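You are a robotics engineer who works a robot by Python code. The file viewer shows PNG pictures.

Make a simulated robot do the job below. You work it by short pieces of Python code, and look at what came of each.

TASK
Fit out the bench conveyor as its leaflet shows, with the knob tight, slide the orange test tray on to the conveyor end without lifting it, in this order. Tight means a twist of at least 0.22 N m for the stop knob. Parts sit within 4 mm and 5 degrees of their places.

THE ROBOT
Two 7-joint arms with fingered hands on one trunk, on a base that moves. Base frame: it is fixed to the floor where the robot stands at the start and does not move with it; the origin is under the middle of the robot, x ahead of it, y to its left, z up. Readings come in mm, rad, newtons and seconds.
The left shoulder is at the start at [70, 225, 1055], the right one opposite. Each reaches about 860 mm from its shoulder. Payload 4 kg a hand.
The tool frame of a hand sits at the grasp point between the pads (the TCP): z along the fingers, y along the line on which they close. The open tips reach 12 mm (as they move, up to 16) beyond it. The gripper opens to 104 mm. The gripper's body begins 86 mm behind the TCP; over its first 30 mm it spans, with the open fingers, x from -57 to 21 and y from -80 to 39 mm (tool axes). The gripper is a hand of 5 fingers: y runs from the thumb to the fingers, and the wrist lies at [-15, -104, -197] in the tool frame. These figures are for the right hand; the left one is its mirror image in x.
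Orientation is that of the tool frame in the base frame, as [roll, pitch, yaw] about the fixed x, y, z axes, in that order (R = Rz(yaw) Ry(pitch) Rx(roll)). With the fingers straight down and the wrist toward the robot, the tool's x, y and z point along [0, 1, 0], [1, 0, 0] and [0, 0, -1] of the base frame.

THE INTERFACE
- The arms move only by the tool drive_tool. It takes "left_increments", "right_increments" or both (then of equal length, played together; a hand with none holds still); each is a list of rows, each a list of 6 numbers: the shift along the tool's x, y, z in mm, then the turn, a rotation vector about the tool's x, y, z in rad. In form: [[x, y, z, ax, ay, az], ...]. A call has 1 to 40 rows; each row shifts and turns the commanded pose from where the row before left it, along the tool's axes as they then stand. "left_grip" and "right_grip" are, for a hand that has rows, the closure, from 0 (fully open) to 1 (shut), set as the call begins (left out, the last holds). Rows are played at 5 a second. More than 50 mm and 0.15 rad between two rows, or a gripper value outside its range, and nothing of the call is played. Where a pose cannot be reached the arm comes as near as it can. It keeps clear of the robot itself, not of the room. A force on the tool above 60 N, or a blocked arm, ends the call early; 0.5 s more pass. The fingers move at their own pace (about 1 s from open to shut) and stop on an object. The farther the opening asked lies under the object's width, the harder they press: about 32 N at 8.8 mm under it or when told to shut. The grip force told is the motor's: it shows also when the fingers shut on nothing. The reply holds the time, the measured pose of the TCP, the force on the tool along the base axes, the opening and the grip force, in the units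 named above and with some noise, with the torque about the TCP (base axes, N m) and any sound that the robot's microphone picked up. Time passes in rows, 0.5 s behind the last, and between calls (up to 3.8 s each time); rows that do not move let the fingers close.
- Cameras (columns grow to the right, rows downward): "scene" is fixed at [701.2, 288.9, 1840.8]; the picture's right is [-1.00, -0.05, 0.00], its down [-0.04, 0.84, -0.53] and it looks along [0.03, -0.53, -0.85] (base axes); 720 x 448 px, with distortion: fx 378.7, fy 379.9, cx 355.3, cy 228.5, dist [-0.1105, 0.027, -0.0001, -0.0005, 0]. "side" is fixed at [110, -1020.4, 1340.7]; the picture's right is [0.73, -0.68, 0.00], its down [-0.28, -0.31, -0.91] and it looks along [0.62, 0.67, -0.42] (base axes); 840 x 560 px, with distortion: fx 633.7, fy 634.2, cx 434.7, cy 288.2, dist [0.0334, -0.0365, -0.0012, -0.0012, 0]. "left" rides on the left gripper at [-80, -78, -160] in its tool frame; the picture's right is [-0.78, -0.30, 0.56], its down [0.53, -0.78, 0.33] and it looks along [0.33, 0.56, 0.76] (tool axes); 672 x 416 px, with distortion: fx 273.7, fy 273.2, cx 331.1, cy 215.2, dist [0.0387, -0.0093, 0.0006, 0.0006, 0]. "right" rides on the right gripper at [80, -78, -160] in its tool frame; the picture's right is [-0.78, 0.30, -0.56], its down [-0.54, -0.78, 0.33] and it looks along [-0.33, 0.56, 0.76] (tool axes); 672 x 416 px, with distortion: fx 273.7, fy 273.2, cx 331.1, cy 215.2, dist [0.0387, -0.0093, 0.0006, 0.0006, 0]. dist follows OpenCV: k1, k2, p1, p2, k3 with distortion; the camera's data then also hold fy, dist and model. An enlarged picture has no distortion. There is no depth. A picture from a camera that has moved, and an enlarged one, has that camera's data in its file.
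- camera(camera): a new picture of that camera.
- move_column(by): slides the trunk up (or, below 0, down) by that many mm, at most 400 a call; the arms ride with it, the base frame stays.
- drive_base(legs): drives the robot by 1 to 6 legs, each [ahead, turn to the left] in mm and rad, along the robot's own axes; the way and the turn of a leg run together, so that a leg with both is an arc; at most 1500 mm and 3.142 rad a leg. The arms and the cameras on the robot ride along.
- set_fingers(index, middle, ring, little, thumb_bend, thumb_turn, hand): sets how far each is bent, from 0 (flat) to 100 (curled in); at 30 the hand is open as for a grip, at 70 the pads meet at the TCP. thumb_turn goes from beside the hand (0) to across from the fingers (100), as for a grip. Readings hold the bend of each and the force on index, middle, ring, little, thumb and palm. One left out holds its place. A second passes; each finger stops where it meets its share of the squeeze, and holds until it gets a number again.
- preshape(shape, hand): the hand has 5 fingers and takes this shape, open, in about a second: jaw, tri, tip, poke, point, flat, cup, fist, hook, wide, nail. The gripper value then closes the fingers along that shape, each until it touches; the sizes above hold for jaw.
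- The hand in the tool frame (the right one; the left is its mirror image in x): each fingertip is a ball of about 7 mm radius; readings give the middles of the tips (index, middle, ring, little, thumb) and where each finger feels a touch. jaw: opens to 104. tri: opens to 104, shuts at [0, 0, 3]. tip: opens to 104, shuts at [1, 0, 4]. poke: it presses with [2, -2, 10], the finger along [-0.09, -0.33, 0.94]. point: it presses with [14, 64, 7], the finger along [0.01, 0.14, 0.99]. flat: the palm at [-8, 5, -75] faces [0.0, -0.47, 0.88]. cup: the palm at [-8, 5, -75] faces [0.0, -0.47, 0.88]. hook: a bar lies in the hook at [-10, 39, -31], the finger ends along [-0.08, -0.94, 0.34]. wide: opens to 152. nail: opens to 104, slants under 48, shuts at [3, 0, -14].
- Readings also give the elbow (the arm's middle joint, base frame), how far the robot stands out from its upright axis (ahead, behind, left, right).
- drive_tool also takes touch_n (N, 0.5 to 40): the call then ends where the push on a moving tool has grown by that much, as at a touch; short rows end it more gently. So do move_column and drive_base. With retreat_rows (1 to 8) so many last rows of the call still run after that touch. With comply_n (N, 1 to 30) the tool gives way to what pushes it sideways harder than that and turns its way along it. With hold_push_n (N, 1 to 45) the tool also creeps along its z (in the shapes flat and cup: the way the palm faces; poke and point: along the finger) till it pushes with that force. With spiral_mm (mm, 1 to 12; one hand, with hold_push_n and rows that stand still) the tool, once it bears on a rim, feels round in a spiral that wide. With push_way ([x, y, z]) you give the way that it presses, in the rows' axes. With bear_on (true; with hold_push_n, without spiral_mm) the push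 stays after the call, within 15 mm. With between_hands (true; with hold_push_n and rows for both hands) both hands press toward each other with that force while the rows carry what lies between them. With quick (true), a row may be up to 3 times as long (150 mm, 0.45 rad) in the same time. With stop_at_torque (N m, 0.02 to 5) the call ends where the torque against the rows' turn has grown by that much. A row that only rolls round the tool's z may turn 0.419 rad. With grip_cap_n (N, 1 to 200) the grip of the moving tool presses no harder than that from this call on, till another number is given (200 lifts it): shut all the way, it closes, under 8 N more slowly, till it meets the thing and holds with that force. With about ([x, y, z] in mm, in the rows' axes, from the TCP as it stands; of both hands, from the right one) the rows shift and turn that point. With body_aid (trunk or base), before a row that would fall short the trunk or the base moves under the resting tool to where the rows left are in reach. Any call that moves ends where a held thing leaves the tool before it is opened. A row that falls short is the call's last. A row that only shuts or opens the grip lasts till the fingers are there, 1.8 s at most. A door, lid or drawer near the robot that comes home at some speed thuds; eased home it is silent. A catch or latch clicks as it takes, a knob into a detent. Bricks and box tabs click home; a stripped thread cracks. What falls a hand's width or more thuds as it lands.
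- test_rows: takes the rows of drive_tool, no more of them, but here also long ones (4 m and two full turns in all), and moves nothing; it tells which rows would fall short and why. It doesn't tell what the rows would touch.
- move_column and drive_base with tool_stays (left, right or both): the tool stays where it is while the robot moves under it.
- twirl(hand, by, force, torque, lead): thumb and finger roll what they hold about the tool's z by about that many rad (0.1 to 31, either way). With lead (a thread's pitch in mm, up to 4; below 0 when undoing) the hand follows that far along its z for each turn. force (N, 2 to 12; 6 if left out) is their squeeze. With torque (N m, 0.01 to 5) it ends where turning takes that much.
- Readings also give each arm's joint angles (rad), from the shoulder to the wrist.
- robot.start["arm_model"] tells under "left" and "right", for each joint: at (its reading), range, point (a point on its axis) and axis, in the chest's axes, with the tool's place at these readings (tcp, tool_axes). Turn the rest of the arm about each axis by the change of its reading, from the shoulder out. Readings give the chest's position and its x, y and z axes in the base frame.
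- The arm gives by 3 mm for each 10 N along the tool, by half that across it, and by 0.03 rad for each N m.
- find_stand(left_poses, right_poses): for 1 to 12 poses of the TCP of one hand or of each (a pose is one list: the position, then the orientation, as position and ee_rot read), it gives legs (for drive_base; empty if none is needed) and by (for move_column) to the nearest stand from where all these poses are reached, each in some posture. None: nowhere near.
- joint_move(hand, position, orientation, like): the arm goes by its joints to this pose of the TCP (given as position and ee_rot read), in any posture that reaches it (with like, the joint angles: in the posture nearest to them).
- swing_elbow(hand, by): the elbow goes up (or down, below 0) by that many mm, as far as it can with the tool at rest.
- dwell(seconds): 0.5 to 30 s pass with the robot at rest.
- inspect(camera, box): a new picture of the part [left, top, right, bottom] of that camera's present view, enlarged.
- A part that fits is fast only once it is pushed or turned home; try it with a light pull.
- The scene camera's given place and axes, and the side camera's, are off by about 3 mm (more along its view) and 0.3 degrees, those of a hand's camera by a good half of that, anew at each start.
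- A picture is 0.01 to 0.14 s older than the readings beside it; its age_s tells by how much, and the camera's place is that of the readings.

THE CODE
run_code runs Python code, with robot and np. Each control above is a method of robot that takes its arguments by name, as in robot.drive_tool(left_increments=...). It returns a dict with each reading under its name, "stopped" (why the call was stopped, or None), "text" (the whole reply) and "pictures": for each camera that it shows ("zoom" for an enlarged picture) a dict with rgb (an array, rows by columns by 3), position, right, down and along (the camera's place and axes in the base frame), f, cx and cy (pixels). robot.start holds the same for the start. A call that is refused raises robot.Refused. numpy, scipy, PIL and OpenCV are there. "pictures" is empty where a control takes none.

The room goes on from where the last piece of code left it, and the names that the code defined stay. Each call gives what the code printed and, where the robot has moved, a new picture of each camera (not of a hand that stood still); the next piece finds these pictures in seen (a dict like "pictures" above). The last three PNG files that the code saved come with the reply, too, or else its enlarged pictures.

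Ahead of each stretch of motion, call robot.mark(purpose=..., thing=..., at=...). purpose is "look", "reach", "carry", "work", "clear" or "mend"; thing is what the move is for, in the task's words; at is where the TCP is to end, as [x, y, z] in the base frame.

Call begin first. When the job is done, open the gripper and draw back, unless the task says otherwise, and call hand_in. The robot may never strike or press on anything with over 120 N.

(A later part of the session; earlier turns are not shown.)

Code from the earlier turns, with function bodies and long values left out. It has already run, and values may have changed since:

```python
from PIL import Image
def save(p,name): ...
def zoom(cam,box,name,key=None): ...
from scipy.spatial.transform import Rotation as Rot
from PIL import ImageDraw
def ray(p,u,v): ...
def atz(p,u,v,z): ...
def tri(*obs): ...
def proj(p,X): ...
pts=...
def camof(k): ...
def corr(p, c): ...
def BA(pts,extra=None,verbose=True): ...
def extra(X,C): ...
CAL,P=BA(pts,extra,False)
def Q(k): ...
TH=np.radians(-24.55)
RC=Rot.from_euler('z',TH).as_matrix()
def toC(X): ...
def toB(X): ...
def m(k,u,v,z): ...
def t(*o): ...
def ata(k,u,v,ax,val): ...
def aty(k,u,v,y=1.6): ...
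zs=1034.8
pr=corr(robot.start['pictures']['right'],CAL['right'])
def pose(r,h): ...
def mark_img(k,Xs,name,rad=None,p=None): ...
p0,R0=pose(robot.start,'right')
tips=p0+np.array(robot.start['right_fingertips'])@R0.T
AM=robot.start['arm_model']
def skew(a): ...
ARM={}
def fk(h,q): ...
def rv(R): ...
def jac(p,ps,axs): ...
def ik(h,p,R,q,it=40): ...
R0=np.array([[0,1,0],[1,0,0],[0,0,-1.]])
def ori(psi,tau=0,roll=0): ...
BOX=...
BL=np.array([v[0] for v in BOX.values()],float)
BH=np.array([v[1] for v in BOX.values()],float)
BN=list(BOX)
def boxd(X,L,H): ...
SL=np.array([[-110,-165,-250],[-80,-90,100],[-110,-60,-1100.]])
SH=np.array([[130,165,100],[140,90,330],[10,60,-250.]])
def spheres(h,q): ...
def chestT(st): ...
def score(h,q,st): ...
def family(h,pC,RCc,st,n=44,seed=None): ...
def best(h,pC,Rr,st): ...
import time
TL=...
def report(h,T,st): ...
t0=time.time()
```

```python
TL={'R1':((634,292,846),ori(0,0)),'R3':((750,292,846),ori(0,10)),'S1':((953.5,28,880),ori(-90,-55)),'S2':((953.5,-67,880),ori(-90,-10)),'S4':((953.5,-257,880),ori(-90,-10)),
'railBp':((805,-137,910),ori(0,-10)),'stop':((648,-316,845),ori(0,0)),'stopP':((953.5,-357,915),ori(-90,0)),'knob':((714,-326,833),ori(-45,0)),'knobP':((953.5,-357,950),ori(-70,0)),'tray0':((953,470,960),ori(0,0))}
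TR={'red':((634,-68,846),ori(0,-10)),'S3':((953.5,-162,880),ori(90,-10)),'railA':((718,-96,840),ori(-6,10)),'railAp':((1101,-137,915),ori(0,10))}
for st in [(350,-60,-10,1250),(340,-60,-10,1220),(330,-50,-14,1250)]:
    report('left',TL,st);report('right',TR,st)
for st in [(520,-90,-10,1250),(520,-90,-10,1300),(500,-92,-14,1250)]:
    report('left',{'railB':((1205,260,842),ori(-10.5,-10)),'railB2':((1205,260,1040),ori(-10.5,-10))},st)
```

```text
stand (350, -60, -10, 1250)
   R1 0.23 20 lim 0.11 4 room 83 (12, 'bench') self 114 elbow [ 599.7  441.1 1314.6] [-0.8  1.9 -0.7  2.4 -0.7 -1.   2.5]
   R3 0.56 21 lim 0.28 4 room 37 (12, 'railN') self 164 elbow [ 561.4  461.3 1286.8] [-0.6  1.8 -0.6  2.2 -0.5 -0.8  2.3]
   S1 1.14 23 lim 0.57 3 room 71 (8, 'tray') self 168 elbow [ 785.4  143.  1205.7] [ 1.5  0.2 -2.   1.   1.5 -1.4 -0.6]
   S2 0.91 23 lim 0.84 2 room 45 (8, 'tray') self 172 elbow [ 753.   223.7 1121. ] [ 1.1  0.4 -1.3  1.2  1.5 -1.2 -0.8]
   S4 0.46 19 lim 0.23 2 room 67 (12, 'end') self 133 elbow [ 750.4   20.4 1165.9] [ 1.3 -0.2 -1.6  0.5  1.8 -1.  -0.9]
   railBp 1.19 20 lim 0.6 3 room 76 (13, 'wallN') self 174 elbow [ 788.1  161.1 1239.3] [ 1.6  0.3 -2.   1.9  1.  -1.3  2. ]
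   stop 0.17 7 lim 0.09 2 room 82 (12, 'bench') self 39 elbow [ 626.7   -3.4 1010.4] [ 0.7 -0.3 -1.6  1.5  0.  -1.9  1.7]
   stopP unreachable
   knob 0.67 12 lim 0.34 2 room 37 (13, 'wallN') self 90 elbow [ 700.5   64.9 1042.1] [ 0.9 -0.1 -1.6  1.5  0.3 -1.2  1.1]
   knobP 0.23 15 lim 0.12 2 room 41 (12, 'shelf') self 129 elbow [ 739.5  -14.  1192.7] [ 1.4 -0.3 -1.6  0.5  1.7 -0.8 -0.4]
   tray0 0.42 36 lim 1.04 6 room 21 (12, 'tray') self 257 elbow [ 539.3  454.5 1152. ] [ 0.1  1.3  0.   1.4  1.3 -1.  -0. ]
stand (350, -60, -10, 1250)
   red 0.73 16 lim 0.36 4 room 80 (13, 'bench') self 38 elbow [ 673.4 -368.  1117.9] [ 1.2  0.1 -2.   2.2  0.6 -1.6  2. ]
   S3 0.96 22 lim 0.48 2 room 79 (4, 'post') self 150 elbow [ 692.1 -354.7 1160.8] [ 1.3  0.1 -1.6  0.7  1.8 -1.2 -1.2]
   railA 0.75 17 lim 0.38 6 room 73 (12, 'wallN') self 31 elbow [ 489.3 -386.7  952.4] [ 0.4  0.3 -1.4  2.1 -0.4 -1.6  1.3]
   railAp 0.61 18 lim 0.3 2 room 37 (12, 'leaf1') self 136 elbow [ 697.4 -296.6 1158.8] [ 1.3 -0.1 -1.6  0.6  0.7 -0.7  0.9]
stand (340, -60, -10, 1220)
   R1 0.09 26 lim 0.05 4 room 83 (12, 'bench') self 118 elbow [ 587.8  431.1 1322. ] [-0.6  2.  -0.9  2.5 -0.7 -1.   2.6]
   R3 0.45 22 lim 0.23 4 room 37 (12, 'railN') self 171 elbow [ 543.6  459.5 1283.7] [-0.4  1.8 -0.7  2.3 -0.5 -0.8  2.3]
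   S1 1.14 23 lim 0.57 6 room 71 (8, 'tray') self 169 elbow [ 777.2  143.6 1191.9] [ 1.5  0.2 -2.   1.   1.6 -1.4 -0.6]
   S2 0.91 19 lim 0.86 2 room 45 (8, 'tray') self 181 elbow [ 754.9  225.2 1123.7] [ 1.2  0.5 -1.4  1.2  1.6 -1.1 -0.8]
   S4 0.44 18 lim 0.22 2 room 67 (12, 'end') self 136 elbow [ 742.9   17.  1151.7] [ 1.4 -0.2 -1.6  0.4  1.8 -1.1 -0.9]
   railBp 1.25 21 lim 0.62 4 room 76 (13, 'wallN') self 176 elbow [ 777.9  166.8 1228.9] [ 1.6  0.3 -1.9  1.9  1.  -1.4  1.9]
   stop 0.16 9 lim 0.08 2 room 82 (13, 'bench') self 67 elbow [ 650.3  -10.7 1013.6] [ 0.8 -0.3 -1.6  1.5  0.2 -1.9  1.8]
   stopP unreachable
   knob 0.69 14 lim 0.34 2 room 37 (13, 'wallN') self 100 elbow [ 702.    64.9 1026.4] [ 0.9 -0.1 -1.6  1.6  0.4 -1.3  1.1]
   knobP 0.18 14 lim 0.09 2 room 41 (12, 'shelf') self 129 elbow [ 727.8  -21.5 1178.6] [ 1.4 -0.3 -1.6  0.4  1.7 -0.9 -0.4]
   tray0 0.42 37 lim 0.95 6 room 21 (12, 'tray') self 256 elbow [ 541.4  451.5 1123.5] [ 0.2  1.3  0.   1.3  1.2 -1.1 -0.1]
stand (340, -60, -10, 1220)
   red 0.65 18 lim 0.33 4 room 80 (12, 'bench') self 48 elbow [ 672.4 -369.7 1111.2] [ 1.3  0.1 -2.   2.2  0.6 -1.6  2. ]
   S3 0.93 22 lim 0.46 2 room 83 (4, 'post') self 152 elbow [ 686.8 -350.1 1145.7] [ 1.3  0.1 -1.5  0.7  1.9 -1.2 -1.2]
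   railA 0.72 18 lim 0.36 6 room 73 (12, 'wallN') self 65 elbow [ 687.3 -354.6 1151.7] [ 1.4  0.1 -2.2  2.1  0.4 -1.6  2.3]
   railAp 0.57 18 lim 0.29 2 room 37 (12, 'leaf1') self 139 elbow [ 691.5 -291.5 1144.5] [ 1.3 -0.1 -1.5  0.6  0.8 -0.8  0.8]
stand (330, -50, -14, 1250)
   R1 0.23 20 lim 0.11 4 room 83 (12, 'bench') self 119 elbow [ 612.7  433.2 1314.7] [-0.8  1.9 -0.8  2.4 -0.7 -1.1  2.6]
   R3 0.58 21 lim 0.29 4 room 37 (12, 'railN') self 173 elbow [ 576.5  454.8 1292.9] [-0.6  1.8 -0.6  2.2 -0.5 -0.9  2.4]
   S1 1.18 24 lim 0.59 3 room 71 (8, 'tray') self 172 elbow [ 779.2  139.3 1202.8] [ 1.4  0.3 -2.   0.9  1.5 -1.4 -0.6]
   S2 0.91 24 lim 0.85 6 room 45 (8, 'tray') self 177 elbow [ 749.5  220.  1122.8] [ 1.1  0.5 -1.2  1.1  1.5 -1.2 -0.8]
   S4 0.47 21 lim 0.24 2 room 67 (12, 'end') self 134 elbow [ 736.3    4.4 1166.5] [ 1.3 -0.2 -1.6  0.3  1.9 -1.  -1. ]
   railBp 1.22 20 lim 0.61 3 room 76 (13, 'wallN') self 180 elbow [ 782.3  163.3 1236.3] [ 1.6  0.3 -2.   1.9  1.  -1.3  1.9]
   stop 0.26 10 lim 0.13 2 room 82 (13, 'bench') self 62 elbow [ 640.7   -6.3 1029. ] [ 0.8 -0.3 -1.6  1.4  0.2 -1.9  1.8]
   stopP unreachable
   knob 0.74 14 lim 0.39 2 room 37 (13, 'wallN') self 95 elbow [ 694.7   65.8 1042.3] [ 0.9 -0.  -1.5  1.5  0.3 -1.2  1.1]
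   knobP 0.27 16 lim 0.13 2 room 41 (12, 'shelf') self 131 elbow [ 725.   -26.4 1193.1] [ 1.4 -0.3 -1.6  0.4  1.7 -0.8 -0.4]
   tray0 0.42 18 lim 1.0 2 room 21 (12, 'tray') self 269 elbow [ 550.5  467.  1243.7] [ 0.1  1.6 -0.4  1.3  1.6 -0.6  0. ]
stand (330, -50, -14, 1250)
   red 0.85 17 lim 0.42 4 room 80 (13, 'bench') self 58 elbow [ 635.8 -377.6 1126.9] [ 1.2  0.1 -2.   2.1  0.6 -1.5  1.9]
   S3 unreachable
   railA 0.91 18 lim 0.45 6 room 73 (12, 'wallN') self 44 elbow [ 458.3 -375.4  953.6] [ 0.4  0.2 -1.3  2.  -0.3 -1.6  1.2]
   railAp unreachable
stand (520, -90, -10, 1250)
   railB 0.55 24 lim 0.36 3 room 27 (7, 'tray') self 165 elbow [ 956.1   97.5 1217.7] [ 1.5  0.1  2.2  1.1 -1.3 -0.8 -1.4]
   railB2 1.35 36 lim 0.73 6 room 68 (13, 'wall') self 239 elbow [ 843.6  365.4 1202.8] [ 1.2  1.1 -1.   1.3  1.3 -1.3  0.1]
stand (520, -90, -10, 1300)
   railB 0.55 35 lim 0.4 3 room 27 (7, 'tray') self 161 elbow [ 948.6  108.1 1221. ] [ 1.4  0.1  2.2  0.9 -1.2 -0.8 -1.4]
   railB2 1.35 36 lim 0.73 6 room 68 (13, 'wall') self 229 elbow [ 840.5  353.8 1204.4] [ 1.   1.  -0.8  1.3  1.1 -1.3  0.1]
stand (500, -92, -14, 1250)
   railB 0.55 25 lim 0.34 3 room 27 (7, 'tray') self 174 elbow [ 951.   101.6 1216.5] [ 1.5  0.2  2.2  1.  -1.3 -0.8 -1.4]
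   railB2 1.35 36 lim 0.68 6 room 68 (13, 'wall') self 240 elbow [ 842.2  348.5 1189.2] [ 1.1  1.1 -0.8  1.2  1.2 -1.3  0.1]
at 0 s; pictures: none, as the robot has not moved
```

```python
def fam_report(h,k,p,R,st):
    c,Rc=chestT(st);print(k)
    for q in family(h,p,R,st,n=60)[::2]:
        s=score(h,q,st)
        if s[0]>0: print('    ',np.round(q,1),'lim',round(s[0],2),s[1],'room',round(s[2]),s[3],'self',round(s[4]),'elb',(Rc@fk(h,q)[2][3]+c).round())
stA=(315,-70,-22,1265)
for k,(p,R) in {'R1':((634,292,846),ori(0,0)),'S1':((953.5,28,880),ori(-90,-55)),'S4':((953.5,-257,880),ori(-90,10)),'red':((634,-68,846),ori(0,-25)),'railA':((718,-96,840),ori(-6,10)),'far':((1101,-137,915),ori(0,10))}.items(): fam_report('left',k,p,R,stA)
```

```text
]
     [ 1.4  2.2 -2.5  2.3 -0.4 -0.5  1.7] lim 0.03 3 room 82 (13, 'bench') self 160 elb [ 381.  432. 1286.]
     [ 1.2  2.1 -2.5  2.3 -0.6 -0.6  2. ] lim 0.07 3 room 82 (13, 'bench') self 160 elb [ 424.  438. 1304.]
     [ 1.   2.  -2.4  2.3 -0.7 -0.7  2.2] lim 0.18 3 room 83 (13, 'bench') self 160 elb [ 473.  439. 1319.]
     [ 0.7  1.9 -2.2  2.3 -0.8 -0.8  2.4] lim 0.23 4 room 83 (12, 'bench') self 160 elb [ 515.  433. 1327.]
     [ 0.4  1.9 -2.   2.3 -0.8 -0.8  2.5] lim 0.23 4 room 83 (13, 'bench') self 160 elb [ 548.  426. 1330.]
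     [ 0.1  1.8 -1.7  2.3 -0.8 -0.9  2.6] lim 0.23 4 room 83 (13, 'bench') self 160 elb [ 573.  418. 1330.]
     [-0.2  1.8 -1.5  2.3 -0.8 -1.   2.7] lim 0.23 4 room 83 (13, 'bench') self 160 elb [ 596.  409. 1329.]
     [-0.5  1.8 -1.2  2.3 -0.8 -1.   2.7] lim 0.23 4 room 83 (12, 'bench') self 160 elb [ 619.  398. 1326.]
     [-0.8  1.9 -1.   2.3 -0.8 -1.1  2.8] lim 0.2 7 room 83 (12, 'bench') self 160 elb [ 646.  383. 1321.]
     [-1.   2.  -0.8  2.3 -0.8 -1.2  2.9] lim 0.1 7 room 83 (12, 'bench') self 160 elb [ 679.  360. 1311.]
S1
     [ 1.6  0.4 -2.3  1.1  1.8 -1.2 -0.6] lim 0.25 3 room 71 (8, 'tray') self 189 elb [ 795.  114. 1256.]
     [ 1.5  0.5 -2.   1.1  1.6 -1.3 -0.6] lim 0.52 3 room 71 (8, 'tray') self 193 elb [ 791.  135. 1225.]
     [ 1.3  0.5 -1.8  1.1  1.4 -1.5 -0.6] lim 0.55 6 room 71 (8, 'tray') self 193 elb [ 784.  149. 1192.]
     [ 1.2  0.6 -1.5  1.1  1.1 -1.6 -0.6] lim 0.43 6 room 64 (5, 'tray') self 187 elb [ 774.  155. 1159.]
     [ 1.1  0.5 -1.2  1.1  0.9 -1.7 -0.7] lim 0.32 6 room 51 (4, 'tray') self 177 elb [ 761.  153. 1125.]
     [ 0.9  0.5 -0.9  1.1  0.7 -1.8 -0.8] lim 0.22 6 room 32 (4, 'tray') self 162 elb [ 746.  142. 1094.]
     [ 0.8  0.4 -0.7  1.1  0.5 -1.9 -0.9] lim 0.15 6 room 17 (4, 'tray') self 144 elb [ 729.  124. 1067.]
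     [ 0.8  0.3 -0.4  1.1  0.2 -1.9 -1. ] lim 0.1 6 room 11 (4, 'tray') self 123 elb [ 712.   98. 1046.]
     [ 0.7  0.1 -0.2  1.1 -0.  -1.9 -1.2] lim 0.09 6 room 17 (4, 'tray') self 102 elb [ 695.   67. 1033.]
     [ 0.7  0.   0.   1.1 -0.3 -1.9 -1.3] lim 0.11 6 room 34 (4, 'tray') self 86 elb [ 681.   32. 1029.]
     [ 0.7 -0.1  0.3  1.1 -0.6 -1.8 -1.4] lim 0.17 6 room 55 (4, 'tray') self 76 elb [ 669.   -5. 1033.]
     [ 0.8 -0.2  0.5  1.1 -0.8 -1.7 -1.5] lim 0.17 2 room 71 (8, 'tray') self 77 elb [ 661.  -40. 1048.]
     [ 0.9 -0.3  0.8  1.1 -1.1 -1.6 -1.6] lim 0.06 2 room 71 (8, 'tray') self 84 elb [ 658.  -72. 1071.]
     [ 1.6 -0.4  2.4  1.1 -2.4 -0.9 -1.5] lim 0.04 2 room 71 (8, 'tray') self 136 elb [ 717. -100. 1259.]
S4
     [ 1.4  0.4 -1.9  0.9  2.6 -0.6 -1.3] lim 0.27 5 room 88 (12, 'end') self 177 elb [ 786.   91. 1193.]
     [ 1.3  0.4 -1.7  0.9  2.3 -0.7 -1.2] lim 0.56 5 room 77 (4, 'tray') self 175 elb [ 780.  100. 1170.]
     [ 1.2  0.4 -1.5  0.9  2.  -0.7 -1.1] lim 0.79 2 room 62 (4, 'tray') self 169 elb [ 772.  104. 1144.]
     [ 1.1  0.4 -1.2  0.9  1.8 -0.8 -1. ] lim 0.77 2 room 47 (4, 'tray') self 160 elb [ 760.  102. 1117.]
     [ 1.   0.3 -0.9  0.9  1.5 -1.  -1. ] lim 0.72 2 room 36 (4, 'tray') self 146 elb [ 744.   93. 1091.]
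     [ 0.9  0.2 -0.7  0.9  1.3 -1.1 -1. ] lim 0.63 2 room 31 (3, 'tray') self 129 elb [ 727.   75. 1068.]
     [ 0.8  0.1 -0.4  0.9  1.1 -1.2 -1.1] lim 0.53 2 room 38 (4, 'tray') self 110 elb [ 709.   51. 1052.]
     [ 0.8  0.  -0.1  0.9  0.8 -1.3 -1.2] lim 0.41 2 room 53 (4, 'tray') self 94 elb [ 692.   21. 1044.]
     [ 0.8 -0.1  0.1  0.9  0.6 -1.4 -1.3] lim 0.29 2 room 72 (4, 'tray') self 84 elb [ 678.  -11. 1045.]
     [ 0.8 -0.2  0.4  0.9  0.4 -1.4 -1.4] lim 0.17 2 room 88 (12, 'end') self 82 elb [ 667.  -43. 1056.]
     [ 0.9 -0.3  0.7  0.9  0.1 -1.5 -1.5] lim 0.07 2 room 88 (12, 'end') self 87 elb [ 662.  -71. 1074.]
     [ 1.5 -0.4  2.4  0.9 -1.2 -1.1 -2.1] lim 0.05 2 room 88 (12, 'end') self 135 elb [ 716.  -99. 1236.]
red
     [ 1.7  0.4 -2.5  2.3  0.8 -1.   2.6] lim 0.05 3 room 73 (13, 'bench') self 101 elb [ 794.   98. 1279.]
     [ 1.5  0.5 -2.3  2.3  0.8 -1.2  2.4] lim 0.22 4 room 73 (13, 'bench') self 101 elb [ 791.  152. 1231.]
     [ 1.3  0.7 -2.1  2.3  0.7 -1.4  2.2] lim 0.22 4 room 73 (13, 'bench') self 101 elb [ 774.  193. 1183.]
     [ 1.1  0.7 -1.8  2.3  0.7 -1.5  2.1] lim 0.22 4 room 73 (13, 'bench') self 101 elb [ 749.  223. 1138.]
     [ 0.8  0.8 -1.6  2.3  0.6 -1.6  1.9] lim 0.22 4 room 73 (13, 'bench') self 101 elb [ 717.  242. 1096.]
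     [ 0.6  0.7 -1.3  2.3  0.5 -1.7  1.8] lim 0.22 4 room 73 (13, 'bench') self 93 elb [ 680.  252. 1057.]
     [ 0.4  0.7 -1.1  2.3  0.4 -1.8  1.6] lim 0.22 6 room 73 (12, 'bench') self 85 elb [ 636.  254. 1021.]
     [ 0.2  0.6 -0.9  2.3  0.3 -1.9  1.4] lim 0.14 6 room 73 (12, 'bench') self 65 elb [586. 244. 987.]
     [ 0.   0.4 -0.7  2.3  0.2 -1.9  1.2] lim 0.09 6 room 73 (12, 'bench') self 41 elb [530. 223. 961.]
     [-0.1  0.3 -0.5  2.3 -0.  -1.9  1. ] lim 0.07 6 room 73 (12, 'bench') self 17 elb [474. 189. 944.]
     [-0.2  0.1 -0.4  2.3 -0.2 -1.9  0.7] lim 0.1 6 room 73 (13, 'bench') self -13 elb [421. 144. 939.]
     [-0.3 -0.2 -0.3  2.3 -0.4 -1.8  0.5] lim 0.16 6 room 73 (13, 'bench') self -40 elb [374.  88. 948.]
     [-0.3 -0.4 -0.2  2.3 -0.5 -1.7  0.2] lim 0.01 2 room 73 (13, 'bench') self -55 elb [338.  25. 972.]
railA
     [ 1.4  0.3 -2.5  2.2  0.3 -1.7  2.6] lim 0.11 3 room 69 (13, 'wallN') self 69 elb [ 787.   76. 1202.]
     [ 1.3  0.5 -2.3  2.2  0.2 -1.7  2.4] lim 0.28 6 room 69 (13, 'wallN') self 69 elb [ 777.  130. 1159.]
     [ 1.1  0.6 -2.1  2.2  0.1 -1.8  2.2] lim 0.25 6 room 69 (13, 'wallN') self 69 elb [ 754.  172. 1117.]
     [ 0.9  0.6 -1.8  2.2 -0.1 -1.8  2. ] lim 0.25 6 room 68 (2, 'tray') self 69 elb [ 722.  204. 1079.]
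     [ 0.6  0.7 -1.6  2.2 -0.2 -1.7  1.8] lim 0.27 6 room 69 (13, 'wallN') self 68 elb [ 682.  226. 1044.]
     [ 0.4  0.6 -1.3  2.2 -0.3 -1.7  1.6] lim 0.32 6 room 69 (13, 'wallN') self 58 elb [ 636.  239. 1013.]
     [ 0.2  0.6 -1.1  2.2 -0.4 -1.6  1.4] lim 0.32 4 room 69 (13, 'wallN') self 39 elb [583. 242. 985.]
     [-0.   0.5 -0.9  2.2 -0.5 -1.5  1.2] lim 0.32 4 room 69 (13, 'wallN') self 17 elb [522. 233. 963.]
     [-0.2  0.3 -0.7  2.2 -0.6 -1.4  1. ] lim 0.32 4 room 69 (13, 'wallN') self -6 elb [456. 209. 949.]
     [-0.3  0.1 -0.5  2.2 -0.6 -1.3  0.8] lim 0.32 4 room 69 (13, 'wallN') self -21 elb [391. 168. 947.]
     [-0.4 -0.1 -0.4  2.2 -0.7 -1.1  0.6] lim 0.28 2 room 69 (13, 'wallN') self -33 elb [336. 113. 960.]
     [-0.5 -0.4 -0.2  2.2 -0.7 -0.9  0.3] lim 0.05 2 room 69 (13, 'wallN') self -55 elb [297.  51. 986.]
far
     [ 1.6  0.3 -2.4  1.   1.  -0.7  1.7] lim 0.15 3 room 37 (13, 'leaf1') self 177 elb [ 791.   67. 1268.]
     [ 1.5  0.4 -2.1  1.   0.9 -0.8  1.6] lim 0.44 3 room 37 (13, 'leaf1') self 183 elb [ 793.   92. 1237.]
     [ 1.4  0.4 -1.8  1.   0.7 -0.9  1.5] lim 0.74 3 room 37 (13, 'leaf1') self 184 elb [ 789.  109. 1203.]
     [ 1.2  0.4 -1.5  1.   0.5 -1.   1.3] lim 0.84 2 room 37 (13, 'leaf1') self 179 elb [ 780.  116. 1167.]
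     [ 1.1  0.4 -1.2  1.   0.4 -1.   1.2] lim 0.81 2 room 37 (12, 'leaf1') self 169 elb [ 767.  115. 1132.]
     [ 1.   0.4 -0.9  1.   0.2 -1.1  1. ] lim 0.75 2 room 37 (13, 'leaf1') self 153 elb [ 750.  103. 1099.]
     [ 0.9  0.3 -0.6  1.   0.  -1.1  0.9] lim 0.66 2 room 37 (3, 'tray') self 133 elb [ 730.   82. 1072.]
     [ 0.8  0.1 -0.4  1.  -0.1 -1.1  0.7] lim 0.53 2 room 37 (12, 'leaf1') self 111 elb [ 710.   52. 1052.]
     [ 0.8 -0.  -0.1  1.  -0.3 -1.1  0.5] lim 0.39 2 room 37 (13, 'leaf1') self 92 elb [ 690.   16. 1043.]
     [ 0.8 -0.2  0.2  1.  -0.5 -1.   0.4] lim 0.25 2 room 37 (13, 'leaf1') self 82 elb [ 673.  -22. 1047.]
     [ 0.8 -0.3  0.5  1.  -0.7 -0.9  0.2] lim 0.11 2 room 37 (13, 'leaf1') self 82 elb [ 661.  -59. 1062.]
     [ 1.6 -0.4  2.4  1.  -2.  -0.1 -0.2] lim 0.0 2 room 37 (13, 'leaf1') self 132 elb [ 707. -111. 1266.]
     [ 1.7 -0.4  2.5  1.  -2.3 -0.1  0.1] lim 0.03 2 room 37 (13, 'leaf1') self 135 elb [ 713. -104. 1274.]
     [ 1.7 -0.3  2.5  1.  -2.6 -0.1  0.3] lim 0.02 3 room 37 (13, 'leaf1') self 136 elb [ 717. -100. 1278.]
at 0 s; pictures: none, as the robot has not moved
```

```python
from scipy.interpolate import PchipInterpolator
S={'r':robot.start}
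def upd(r):
    S['r']=r; return r
def poseC(h,r=None):
    p,R=pose(r or S['r'],h);return toC(p),RC.T@R
def angs(R,near=None):
    # R = Rz(psi) R0 Ry(roll) Rx(-tau);  R0 Ry(roll) Rx(-tau) = Rx(roll) Ry(-tau) R0
    e=Rot.from_matrix(R@R0.T).as_euler('ZXY',degrees=True);return np.array([e[0],-e[2],e[1]])
assert np.allclose(angs(ori(-40,20,7)),[-40,20,7])
def stand(r=None):
    r=r or S['r'];c=toC(r['chest position']);x=toC(r['chest axes'][0]);return (c[0],c[1],np.degrees(np.arctan2(x[1],x[0])),c[2])
def show(r=None,hs=('left',)):
    r=r or S['r']
    print('t',r['time'],'stopped',r['stopped'],'stand',np.array(stand(r)))
    for h in hs:
        p,R=poseC(h,r)
        print(' ',h,'p',p,'ang',np.round(angs(R),2).tolist(),'F',toC(r[h+'_force']),'M',np.round(toC(r[h+'_moment']),2).tolist(),'w',r[h+'_width'],'gf',r[h+'_grasp_force'],'ff',r[h+'_finger forces'])
        print('    q',np.round(r[h+'_joint angles'],2).tolist(),'elb',toC(r[h+'_elbow']).round())
    ex=[l for l in r['text'].split('\n') if not l.startswith(('left_','right_','time','trunk','robot x','stands','chest'))]
    if ex: print('  ',ex)
def path(h,wps,v=40,w=0.12,ramp=3,N=None,start=None):
    if start is None:
        p,R=poseC(h);start=np.r_[p,angs(R)]
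    W=np.array([start]+[list(x)+[0]*(6-len(x)) for x in wps],float)
    d=np.sqrt((np.linalg.norm(np.diff(W[:,:3],axis=0),axis=1)/v)**2+(np.radians(np.linalg.norm(np.diff(W[:,3:],axis=0),axis=1))/w)**2)+1e-6
    u=np.r_[0,np.cumsum(d)];f=PchipInterpolator(u,W) if len(W)>2 else (lambda t:W[0]+np.outer(np.atleast_1d(t)/u[-1],W[1]-W[0]))
    uu=np.linspace(0,u[-1],600);D=f(uu)
    ds=np.maximum(np.linalg.norm(np.diff(D[:,:3],axis=0),axis=1)/v,np.radians(np.linalg.norm(np.diff(D[:,3:],axis=0),axis=1))/w)+1e-9
    s=np.r_[0,np.cumsum(ds)]
    def prof(n):
        k=np.arange(n)+0.5;return np.minimum(1,np.minimum(k,n-k)/max(ramp,1e-6))
    n=1
    while prof(n).sum()<s[-1]: n+=1
    if N: n=max(n,N)
    pr=np.cumsum(prof(n));pr=pr/pr[-1]*s[-1]
    return np.vstack([W[0],f(np.interp(pr,s,uu))])
def rows_of(Pth):
    out=[]
    for a,b in zip(Pth[:-1],Pth[1:]):
        Ra,Rb=ori(*a[3:]),ori(*b[3:]);out.append([float(x) for x in np.r_[Ra.T@(b[:3]-a[:3]),rv(Ra.T@Rb)]])
    return out
def check(h,Pth,held=None,test=True):
    st=stand();c,Rc=chestT(st);q=np.array(S['r'][h+'_joint angles']);worst=(999,);wl=(9,);wh=(999,)
    for i,x in enumerate(Pth):
        R=ori(*x[3:]);q,ok=ik(h,Rc.T@(x[:3]-c),Rc.T@R,q);s=score(h,q,st)
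        if s[2]<worst[0]: worst=(round(s[2]),s[3],i)
        if s[0]<wl[0]: wl=(round(s[0],2),s[1],i)
        if held is not None:
            D=boxd(x[:3]+held[:,:3]@R.T,BL,BH)-held[:,3:4];D[:,0]=999
            if i<len(Pth)-1 and D.min()<wh[0]: wh=(round(D.min()),BN[np.unravel_index(D.argmin(),D.shape)[1]],i)
    print('rows',len(Pth)-1,'room',worst,'lim',wl,'held',wh)
    if test: print('  test:',robot.test_rows(**{h+'_increments':rows_of(Pth)})['text'][:600])
def gr(wd): return float(np.clip(1-wd/104,0,1))
def mark(purpose,thing,pC): robot.mark(purpose=purpose,thing=thing,at=[float(x) for x in toB(pC[:3])])
def run(h,Pth,grip=None,pad=0,**kw):
    a={h+'_increments':rows_of(Pth)+[[0]*6]*pad}
    if grip is not None: a[h+'_grip']=grip
    return upd(robot.drive_tool(**a,**kw))
def legs_to(a,b,hd):
    x,y,h0=S['r']['robot x, y, heading'];T=toB([a,b,0]);H=np.radians(hd)+TH
    dx,dy=T[0]-x,T[1]-y;phi=np.arctan2(dy,dx);L=np.hypot(dx,dy);t2=2*(H-phi);t1=H-t2-h0
    return [[0,float(t1)],[float(L*(t2/2)/np.sin(t2/2)),float(t2)]]
lg=legs_to(315,-70,-22);print(lg)
mark('reach','steel roller',(634,292,846))
upd(robot.move_column(by=210));show(hs=('left','right'))
upd(robot.drive_base(legs=lg));show(hs=('left','right'))
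```

```text
[[0, -0.49103833900591953], [326.094778783478, -0.32141242779744084]]
t 3.2 stopped None stand [  -0.5   -0.    24.6 1262.8]
  left p [ 420.   397.7 1256.9] ang [24.62, -0.09, 0.06] F [-0.2  0.5  0. ] M [0.05, -0.03, 0.0] w 103.8 gf 0.0 ff [0.0, 0.0, 0.0, 0.1, 0.0, 0.0]
    q [1.4, 0.59, -0.69, 1.85, 0.97, -2.01, 0.82] elb [ 150.  508. 1230.]
  right p [ 509.6   61.5 1172.2] ang [24.5, -0.09, 0.06] F [ 0.2  0.2 -0.4] M [0.03, 0.0, 0.01] w 103.6 gf 0.0 ff [0.0, 0.0, 0.0, 0.1, 0.0, 0.0]
    q [1.2, 0.63, -0.74, 2.16, 0.93, -2.01, 1.04] elb [ 474. -234. 1176.]
t 7.2 stopped None stand [ 319.3  -73.2  -22.2 1264.7]
  left p [ 895.5 -105.8 1256.5] ang [-22.02, -0.09, 0.06] F [-0.1 -0.3  0.4] M [-0.01, 0.04, -0.01] w 103.8 gf 0.1 ff [0.0, 0.1, 0.1, 0.0, 0.0, 0.0]
    q [1.4, 0.59, -0.69, 1.85, 0.97, -2.01, 0.82] elb [ 792.  165. 1233.]
  right p [ 711.8 -401.4 1173.4] ang [-22.19, -0.21, 0.06] F [ 0.7 -1.1 -0.2] M [0.0, 0.0, 0.03] w 103.6 gf 0.0 ff [0.0, 0.1, 0.0, 0.1, 0.0, 0.1]
    q [1.2, 0.63, -0.74, 2.16, 0.93, -2.01, 1.04] elb [ 470. -579. 1178.]
at 7 s; pictures: scene, right, left, side
```

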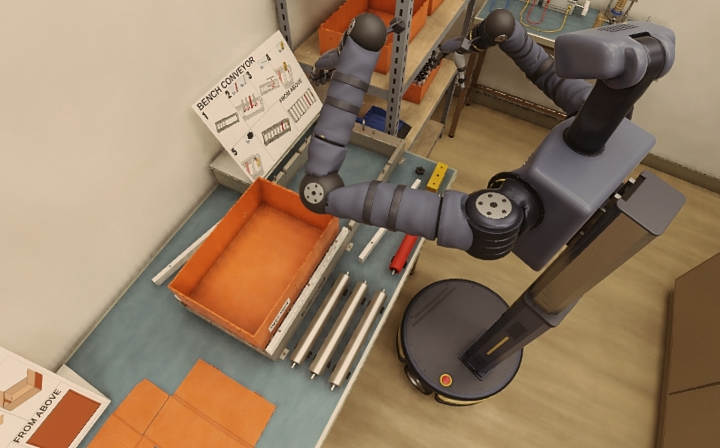

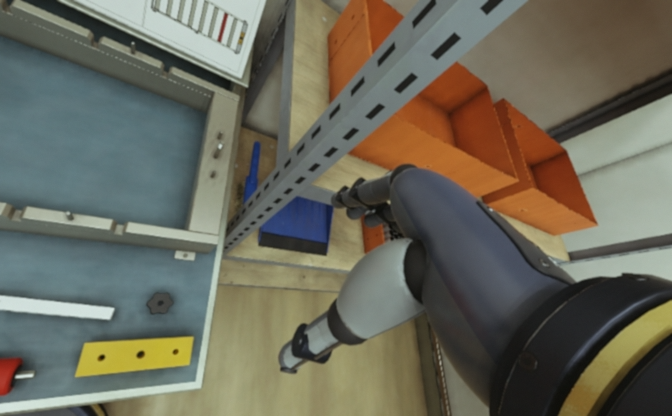

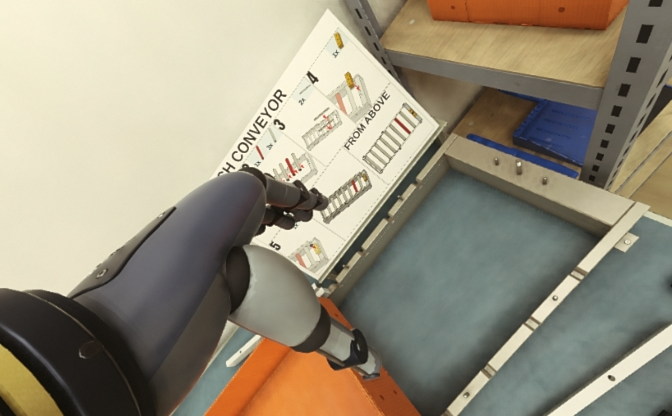

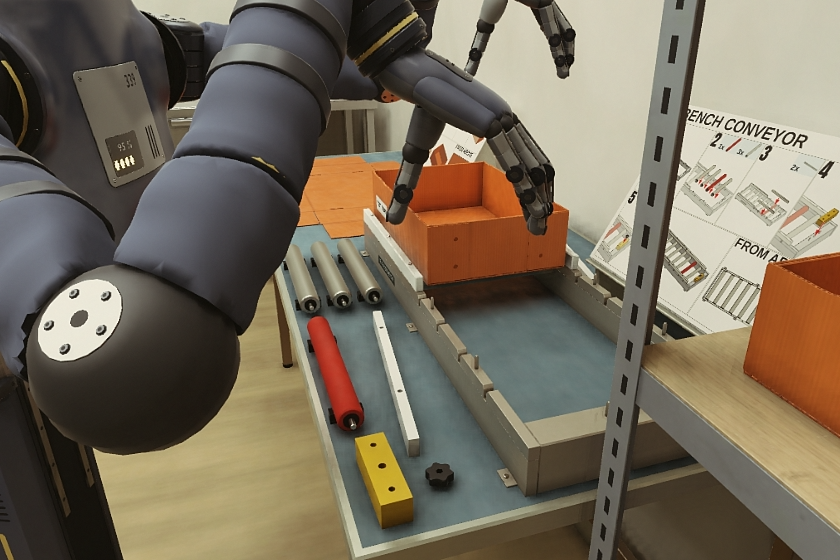

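```python
zoom('left',[470,130,660,260],'a.png','l4')
zoom('left',[440,270,672,416],'b.png','l5')
zoom('right',[0,250,240,400],'c.png','r5')
def pc(k,names):
    for n in names: print(k,n,proj(Q(k),P[n]))
pc('l4',['spinN_top','foot2']);pc('l5',['pinN1_top','pinN2_top','railA_h2']);pc('r5',['y1','y2','y3','knob','Rre','foot2'])
```

```text
l4 spinN_top [280. 161.]
l4 foot2 [529.7 362.7]
l5 pinN1_top [ 85.1 370.1]
l5 pinN2_top [341.7  87.2]
l5 railA_h2 [490.7 311.5]
r5 y1 [281.  297.1]
r5 y2 [387.4 289.5]
r5 y3 [481.7 283. ]
r5 knob [437.7 148.9]
r5 Rre [104.  338.8]
r5 foot2 [504.5  17.6]
at 7 s; pictures: a.png, b.png, c.png
```

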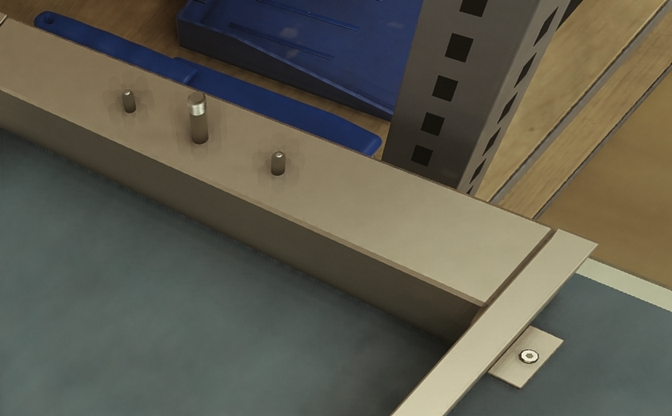

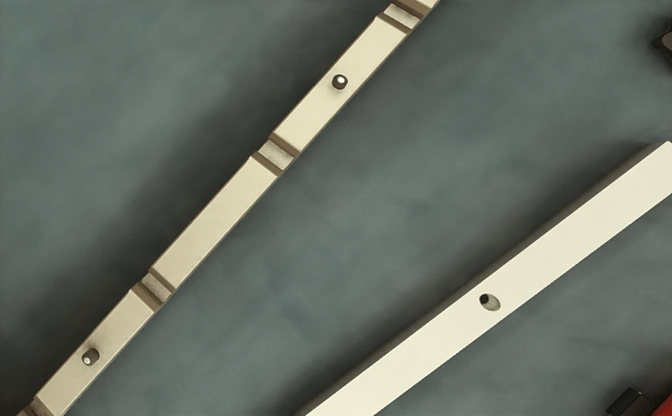

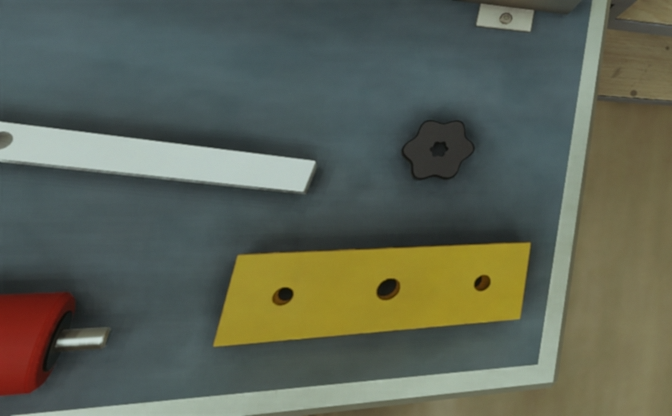

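```python
pts['spinN_top']=[('s4',231,93),('l4',279.5,155)]
pts['spinF_top']=[('s4',111.5,49),('l4',127.5,92.5)]
pts['stud_top']=[('s4',172,36),('l4',195.5,98)]
pts['foot2']+=[('l4',529,356),('r5',506,18)]
pts['pinN1_top']+=[('l5',87,361)];pts['pinN2_top']+=[('l5',341,79)];pts['railA_h2']+=[('l5',490,302.5)]
pts['y1']+=[('r5',283,296.5)];pts['y2']+=[('r5',388,289)];pts['y3']+=[('r5',482,283)];pts['knob']+=[('r5',438.5,149)];pts['Rre']+=[('r5',107,336)]
CAL,P=BA(pts,extra,True)
for k in P: print(k,toC(P[k]))
```

```text
scene [ 2.3 -0.4 -4.8] [-0.11, 0.27, -0.21]
side [ 0.8  0.5 -2.6] [0.19, -0.01, 0.15]
right [-0.8  0.8 -1.1] [0.06, 0.12, 0.04]
left [ 0.6 -0.8  0.2] [-0.12, 0.08, 0.06]
pinN1_top [ 724.  -353.6  911.6] [0.5, 0.4, 0.5]
pinN1_base [ 724.3 -353.   891.3] [0.7, 0.5]
pinN2_top [ 644.9 -526.6  911.6] [0.6, 0.4, 1.2]
pinN2_base [ 644.5 -527.1  891.7] [0.3, 0.1]
railA_h1 [ 673.3 -285.   849.7] [0.2, 0.1]
railA_h2 [ 575.5 -448.5  849.8] [0.1, 0.1, 0.2]
foot1 [ 740.8 -280.9  827. ] [0.3, 0.5]
foot2 [ 574.1 -645.7  826.9] [0.7, 0.3, 0.3, 1.0]
y1 [ 472.4 -521.7  856.1] [0.2, 0.1, 0.1]
y2 [ 456.7 -558.3  856.2] [0.5, 0.3, 0.4]
y3 [ 440.9 -594.9  856.1] [0.5, 0.5, 0.7]
knob [ 512.7 -594.5  838.5] [0.6, 0.2, 0.6]
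pinF1_top [ 992.5 -476.6  911.7] [0.8, 0.4]
pinF2_top [ 913.6 -648.9  911.6] [0.3, 0.1]
pinF1_base [ 994.4 -475.9  891. ] [0.1, 0.0]
pinF2_base [ 914.6 -649.3  891.2] [0.6, 0.2]
spinN_top [ 681.9 -705.1  912.2] [0.4, 0.3]
trayNE [ 771.9 -290.5 1003. ] [0.6, 0.3, 0.3]
trayFE [1009.8 -397.9 1002.7] [1.6, 0.7, 0.6]
trayFS [1171.4  -42.5 1002.9] [0.5, 0.4]
trayNS [ 934.9   64.2 1003. ] [1.7, 1.3]
R1e [ 633.7 -137.1  845.5] [0.8, 0.2, 0.7, 0.5]
R2e [ 686.3 -161.1  845.3] [1.3, 0.3, 0.3, 1.0]
R3e [ 739.1 -185.   845.4] [1.1, 0.5, 0.6, 0.4]
R1s [760.9 141.3 845.5] [0.6, 1.3]
R2s [813.9 117.3 845.5] [0.6, 1.0]
R3s [866.7  93.  845.5] [0.7, 1.0]
Rrs [ 611.3 -187.   845.5] [0.5, 0.5]
Rre [ 484.3 -465.7  845.5] [0.6, 1.1, 0.9]
foot0 [894.3  55.6 826.7] [0.4, 0.6]
scr3 [ 775.9 -243.1  919.5] [0.0, 0.0]
leafTL [1182.6 -494.  1174.9] [0.4, 0.5]
leafBR [ 869.3 -811.   919.1] [0.5, 0.4]
spinF_top [ 754.7 -738.6  911.7] [0.6, 0.5]
stud_top [ 718.6 -721.   939.7] [0.2, 0.1]
pinN1_top [805.4 -20.9 911.6]
pinN1_base [805.5 -20.2 891.3]
pinN2_top [ 805.4 -211.   911.6]
pinN2_base [ 805.2 -211.7  891.7]
railA_h1 [730.8  20.5 849.7]
railA_h2 [ 709.8 -168.8  849.8]
foot1 [790.5  52.3 827. ]
foot2 [ 790.5 -348.8  826.9]
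y1 [ 646.4 -278.3  856.1]
y2 [ 647.4 -318.   856.2]
y3 [ 648.2 -358.   856.1]
knob [ 713.4 -327.7  838.5]
pinF1_top [1100.8  -21.1  911.7]
pinF2_top [1100.6 -210.6  911.6]
pinF1_base [1102.2  -19.8  891. ]
pinF2_base [1101.7 -210.6  891.2]
spinN_top [ 913.2 -358.   912.2]
trayNE [ 822.8   56.5 1003. ]
trayFE [1083.8   57.6 1002.7]
trayFS [1083.2  448.  1002.9]
trayNS [ 823.7  446.8 1003. ]
R1e [633.4 138.6 845.5]
R2e [691.2 138.6 845.3]
R3e [749.1 138.8 845.4]
R1s [633.4 444.7 845.5]
R2s [691.6 444.9 845.5]
R3s [749.7 444.7 845.5]
Rrs [633.8  83.9 845.5]
Rre [ 634.  -222.4  845.5]
foot0 [790.3 422.2 826.7]
scr3 [806.8 101.2 919.5]
leafTL [1281.    42.1 1174.9]
leafBR [1127.7 -376.5  919.1]
spinF_top [ 993.3 -358.3  911.7]
stud_top [ 953.2 -357.2  939.7]
at 7 s; pictures: none, as the robot has not moved
```

```python
def wd(h,Pth):
    st=stand();c,Rc=chestT(st);sh=c+Rc@np.array([69.8,225 if h=='left' else -225,0])
    return np.array([np.linalg.norm(x[:3]+ori(*x[3:])@np.array([15 if h=='left' else -15,-104,-197])-sh) for x in Pth]).round()
SLOT={1:26.8,2:-68.2,3:-163.2,4:-258.2};AC=953.3;ZS=879
PL=path('left',[(860,150,1130,-22,0),(765,300,1030,-15,-5),(660,305,935,-4,-4),(633.4,291.7,890,0,0)])
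print(wd('left',PL));check('left',PL)
PR=path('right',[(610,-490,1020,-22,20),(524,-524,885,-22,40)],N=len(PL)-1)
print(wd('right',PR));check('right',PR)
```

```text
[418. 415. 405. 389. 371. 355. 342. 332. 324. 321. 320. 322. 325. 326. 322. 305. 289. 276. 271. 271. 272. 273.]
rows 21 room (85, (13, 'tray'), 15) lim (np.float64(-0.02), 2, 21) held (999,)
  test: every row is in reach
left fingertips at the last pose, as now bent (base frame): [[748.0, -27.0, 887.0], [756.0, -12.0, 886.0], [764.0, 3.0, 890.0], [767.0, 18.0, 909.0], [644.0, 27.0, 887.0]]
[336. 333. 324. 310. 293. 278. 264. 251. 241. 232. 227. 224. 225. 230. 238. 250. 265. 282. 301. 319. 330. 334.]
rows 21 room (124, (12, 'post'), 0) lim (np.float64(-0.04), 4, 11) held (999,)
  test: right hand would fall short: row 9, 10, 11, 12, 13, 14, 15, 16, 17, 18, 19, 20 (row 9: joint 4 at its end (1 is at the shoulder); short by 10.0 mm and 0.017 rad; another posture of the arm reaches the last pose; with body_aid the robot looks for a place from which the rows are in reach)
right fingertips at the last pose, as now bent (base frame): [[295.0, -725.0, 920.0], [283.0, -738.0, 920.0], [269.0, -747.0, 923.0], [249.0, -748.0, 937.0], [228.0, -664.0, 846.0]]
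at 7 s; pictures: scene, side
```

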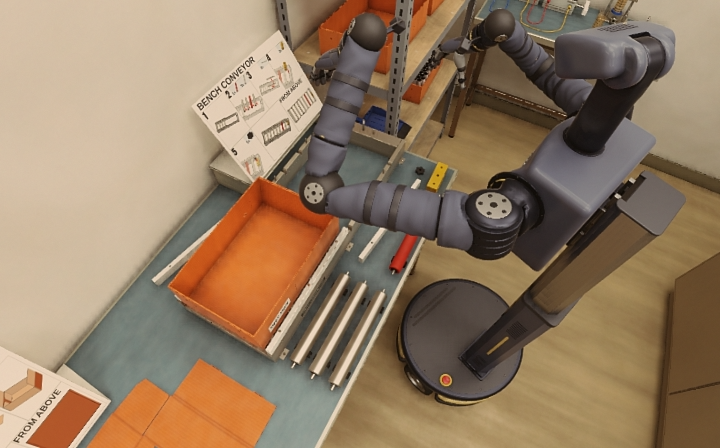

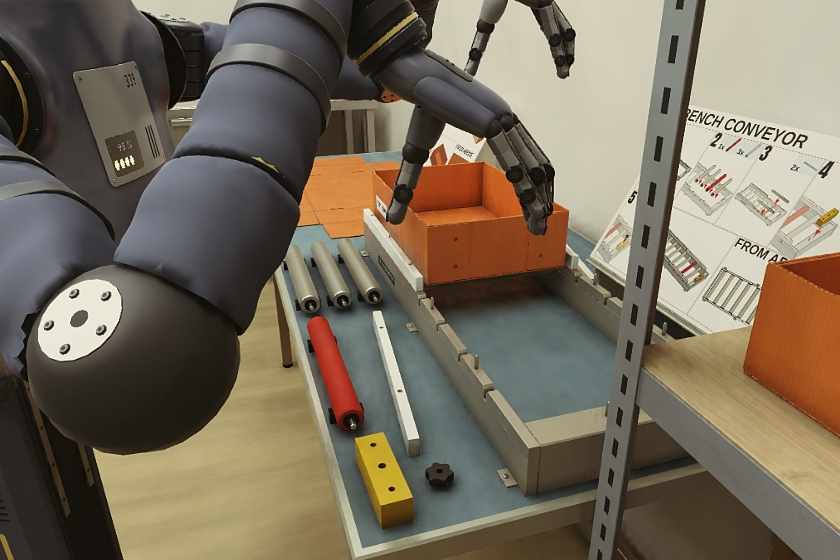

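```python
PR=path('right',[(680,-500,1020,-22,15),(524,-524,885,-22,40)],N=len(PL)-1)
print(wd('right',PR))
tr=robot.test_rows(left_increments=rows_of(PL),right_increments=rows_of(PR))['text'];print(tr[:200])
if 'every row is in reach' in tr:
    mark('reach','steel roller',(633.4,291.7,890))
    upd(robot.drive_tool(left_increments=rows_of(PL),right_increments=rows_of(PR),left_grip=gr(45)));show(hs=('left','right'))
    print(S['r']['left_fingertips'])
```

```text
[336. 335. 331. 325. 318. 312. 306. 301. 297. 293. 290. 287. 285. 284. 286. 290. 296. 304. 315. 325. 332. 334.]
every row is in reach
left fingertips at the last pose, as now bent (base frame): [[748.0, -27.0, 887.0], [756.0, -12.0, 886.0], [764.0, 3.0, 890.0], [767.0, 18.0, 909.0], [644.0, 27.0, 887.0]]
right 
t 11.9 stopped None stand [ 316.5  -73.2  -22.2 1266.3]
  left p [633.5 292.9 889.5] ang [-0.25, 0.26, 0.0] F [-0.1  0.2  0.1] M [-0.0, 0.01, 0.0] w 45.1 gf 0.0 ff [0.0, 0.0, 0.0, 0.0, 0.0, 0.0]
    q [1.5, 2.56, -2.39, 2.38, 0.33, -0.43, 0.86] elb [ 292.  388. 1270.]
  right p [ 523.7 -524.3  886.3] ang [-21.79, 40.08, -0.06] F [-0.1  0.2 -0.5] M [-0.03, -0.03, -0.02] w 103.3 gf 0.0 ff [0.0, 0.1, 0.1, 0.0, 0.0, 0.0]
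    q [-0.35, 1.4, -0.89, 2.16, -1.26, -1.1, 2.3] elb [ 163. -601. 1194.]
   ["left joints allow a turn about the tool's z of: [4.887, -0.524]", "right joints allow a turn about the tool's z of: [2.618, -2.967]"]
[[-6.0, 29.6, 3.9], [10.8, 29.3, 3.2], [26.8, 30.4, 0.0], [42.1, 32.8, -11.4], [0.5, -30.2, 3.5]]
at 12 s; pictures: scene, right, left, side
```

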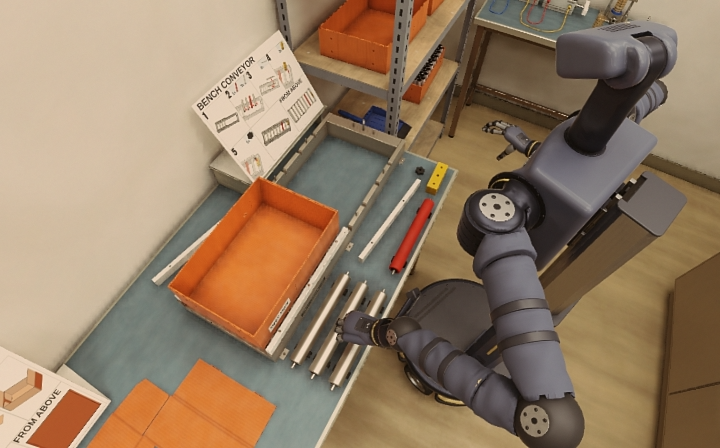

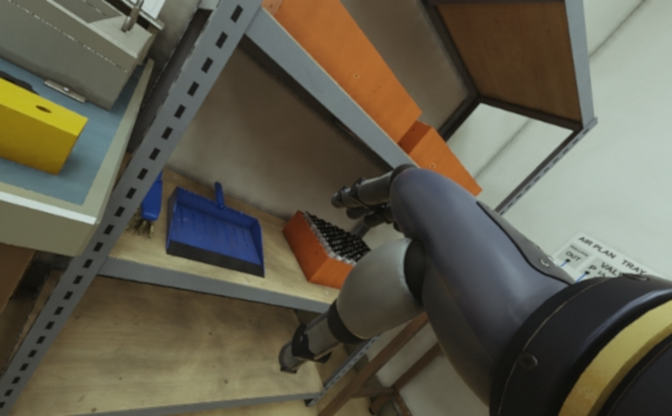

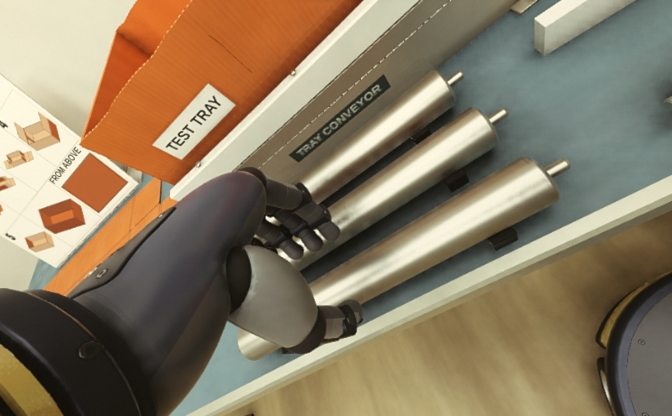

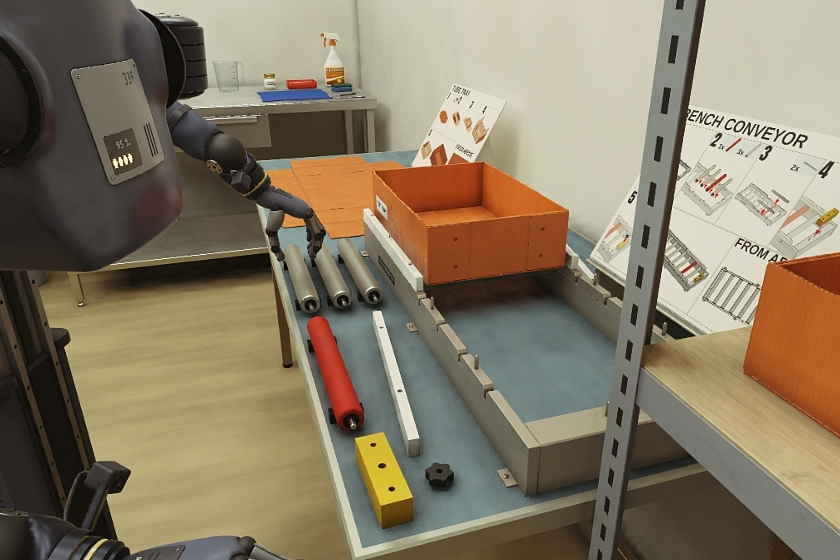

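```python
zoom('side',[255,200,375,320],'a.png','d12')
p0,R0_=pose(S['r'],'left'); tips=p0+np.array(S['r']['left_fingertips'])@R0_.T
mark_img('d12',tips,'a.png',7)
zoom('left',[430,55,600,220],'b.png','l6')
for n in ['R1e','R2e','R3e']: print(proj(Q('l6'),P[n]))
zoom('left',[230,170,390,370],'c.png','l7');mark_img('l7',tips,'c.png',7)
print(toC(tips))
```

```text
[471.8 281. ]
[320.2 148.5]
[208.9  51.9]
[[663.1 286.8 885.7]
 [662.8 303.6 886.4]
 [664.  319.5 889.6]
 [666.4 334.8 901.1]
 [603.3 293.5 885.9]]
at 12 s; pictures: a.png, b.png, c.png
```

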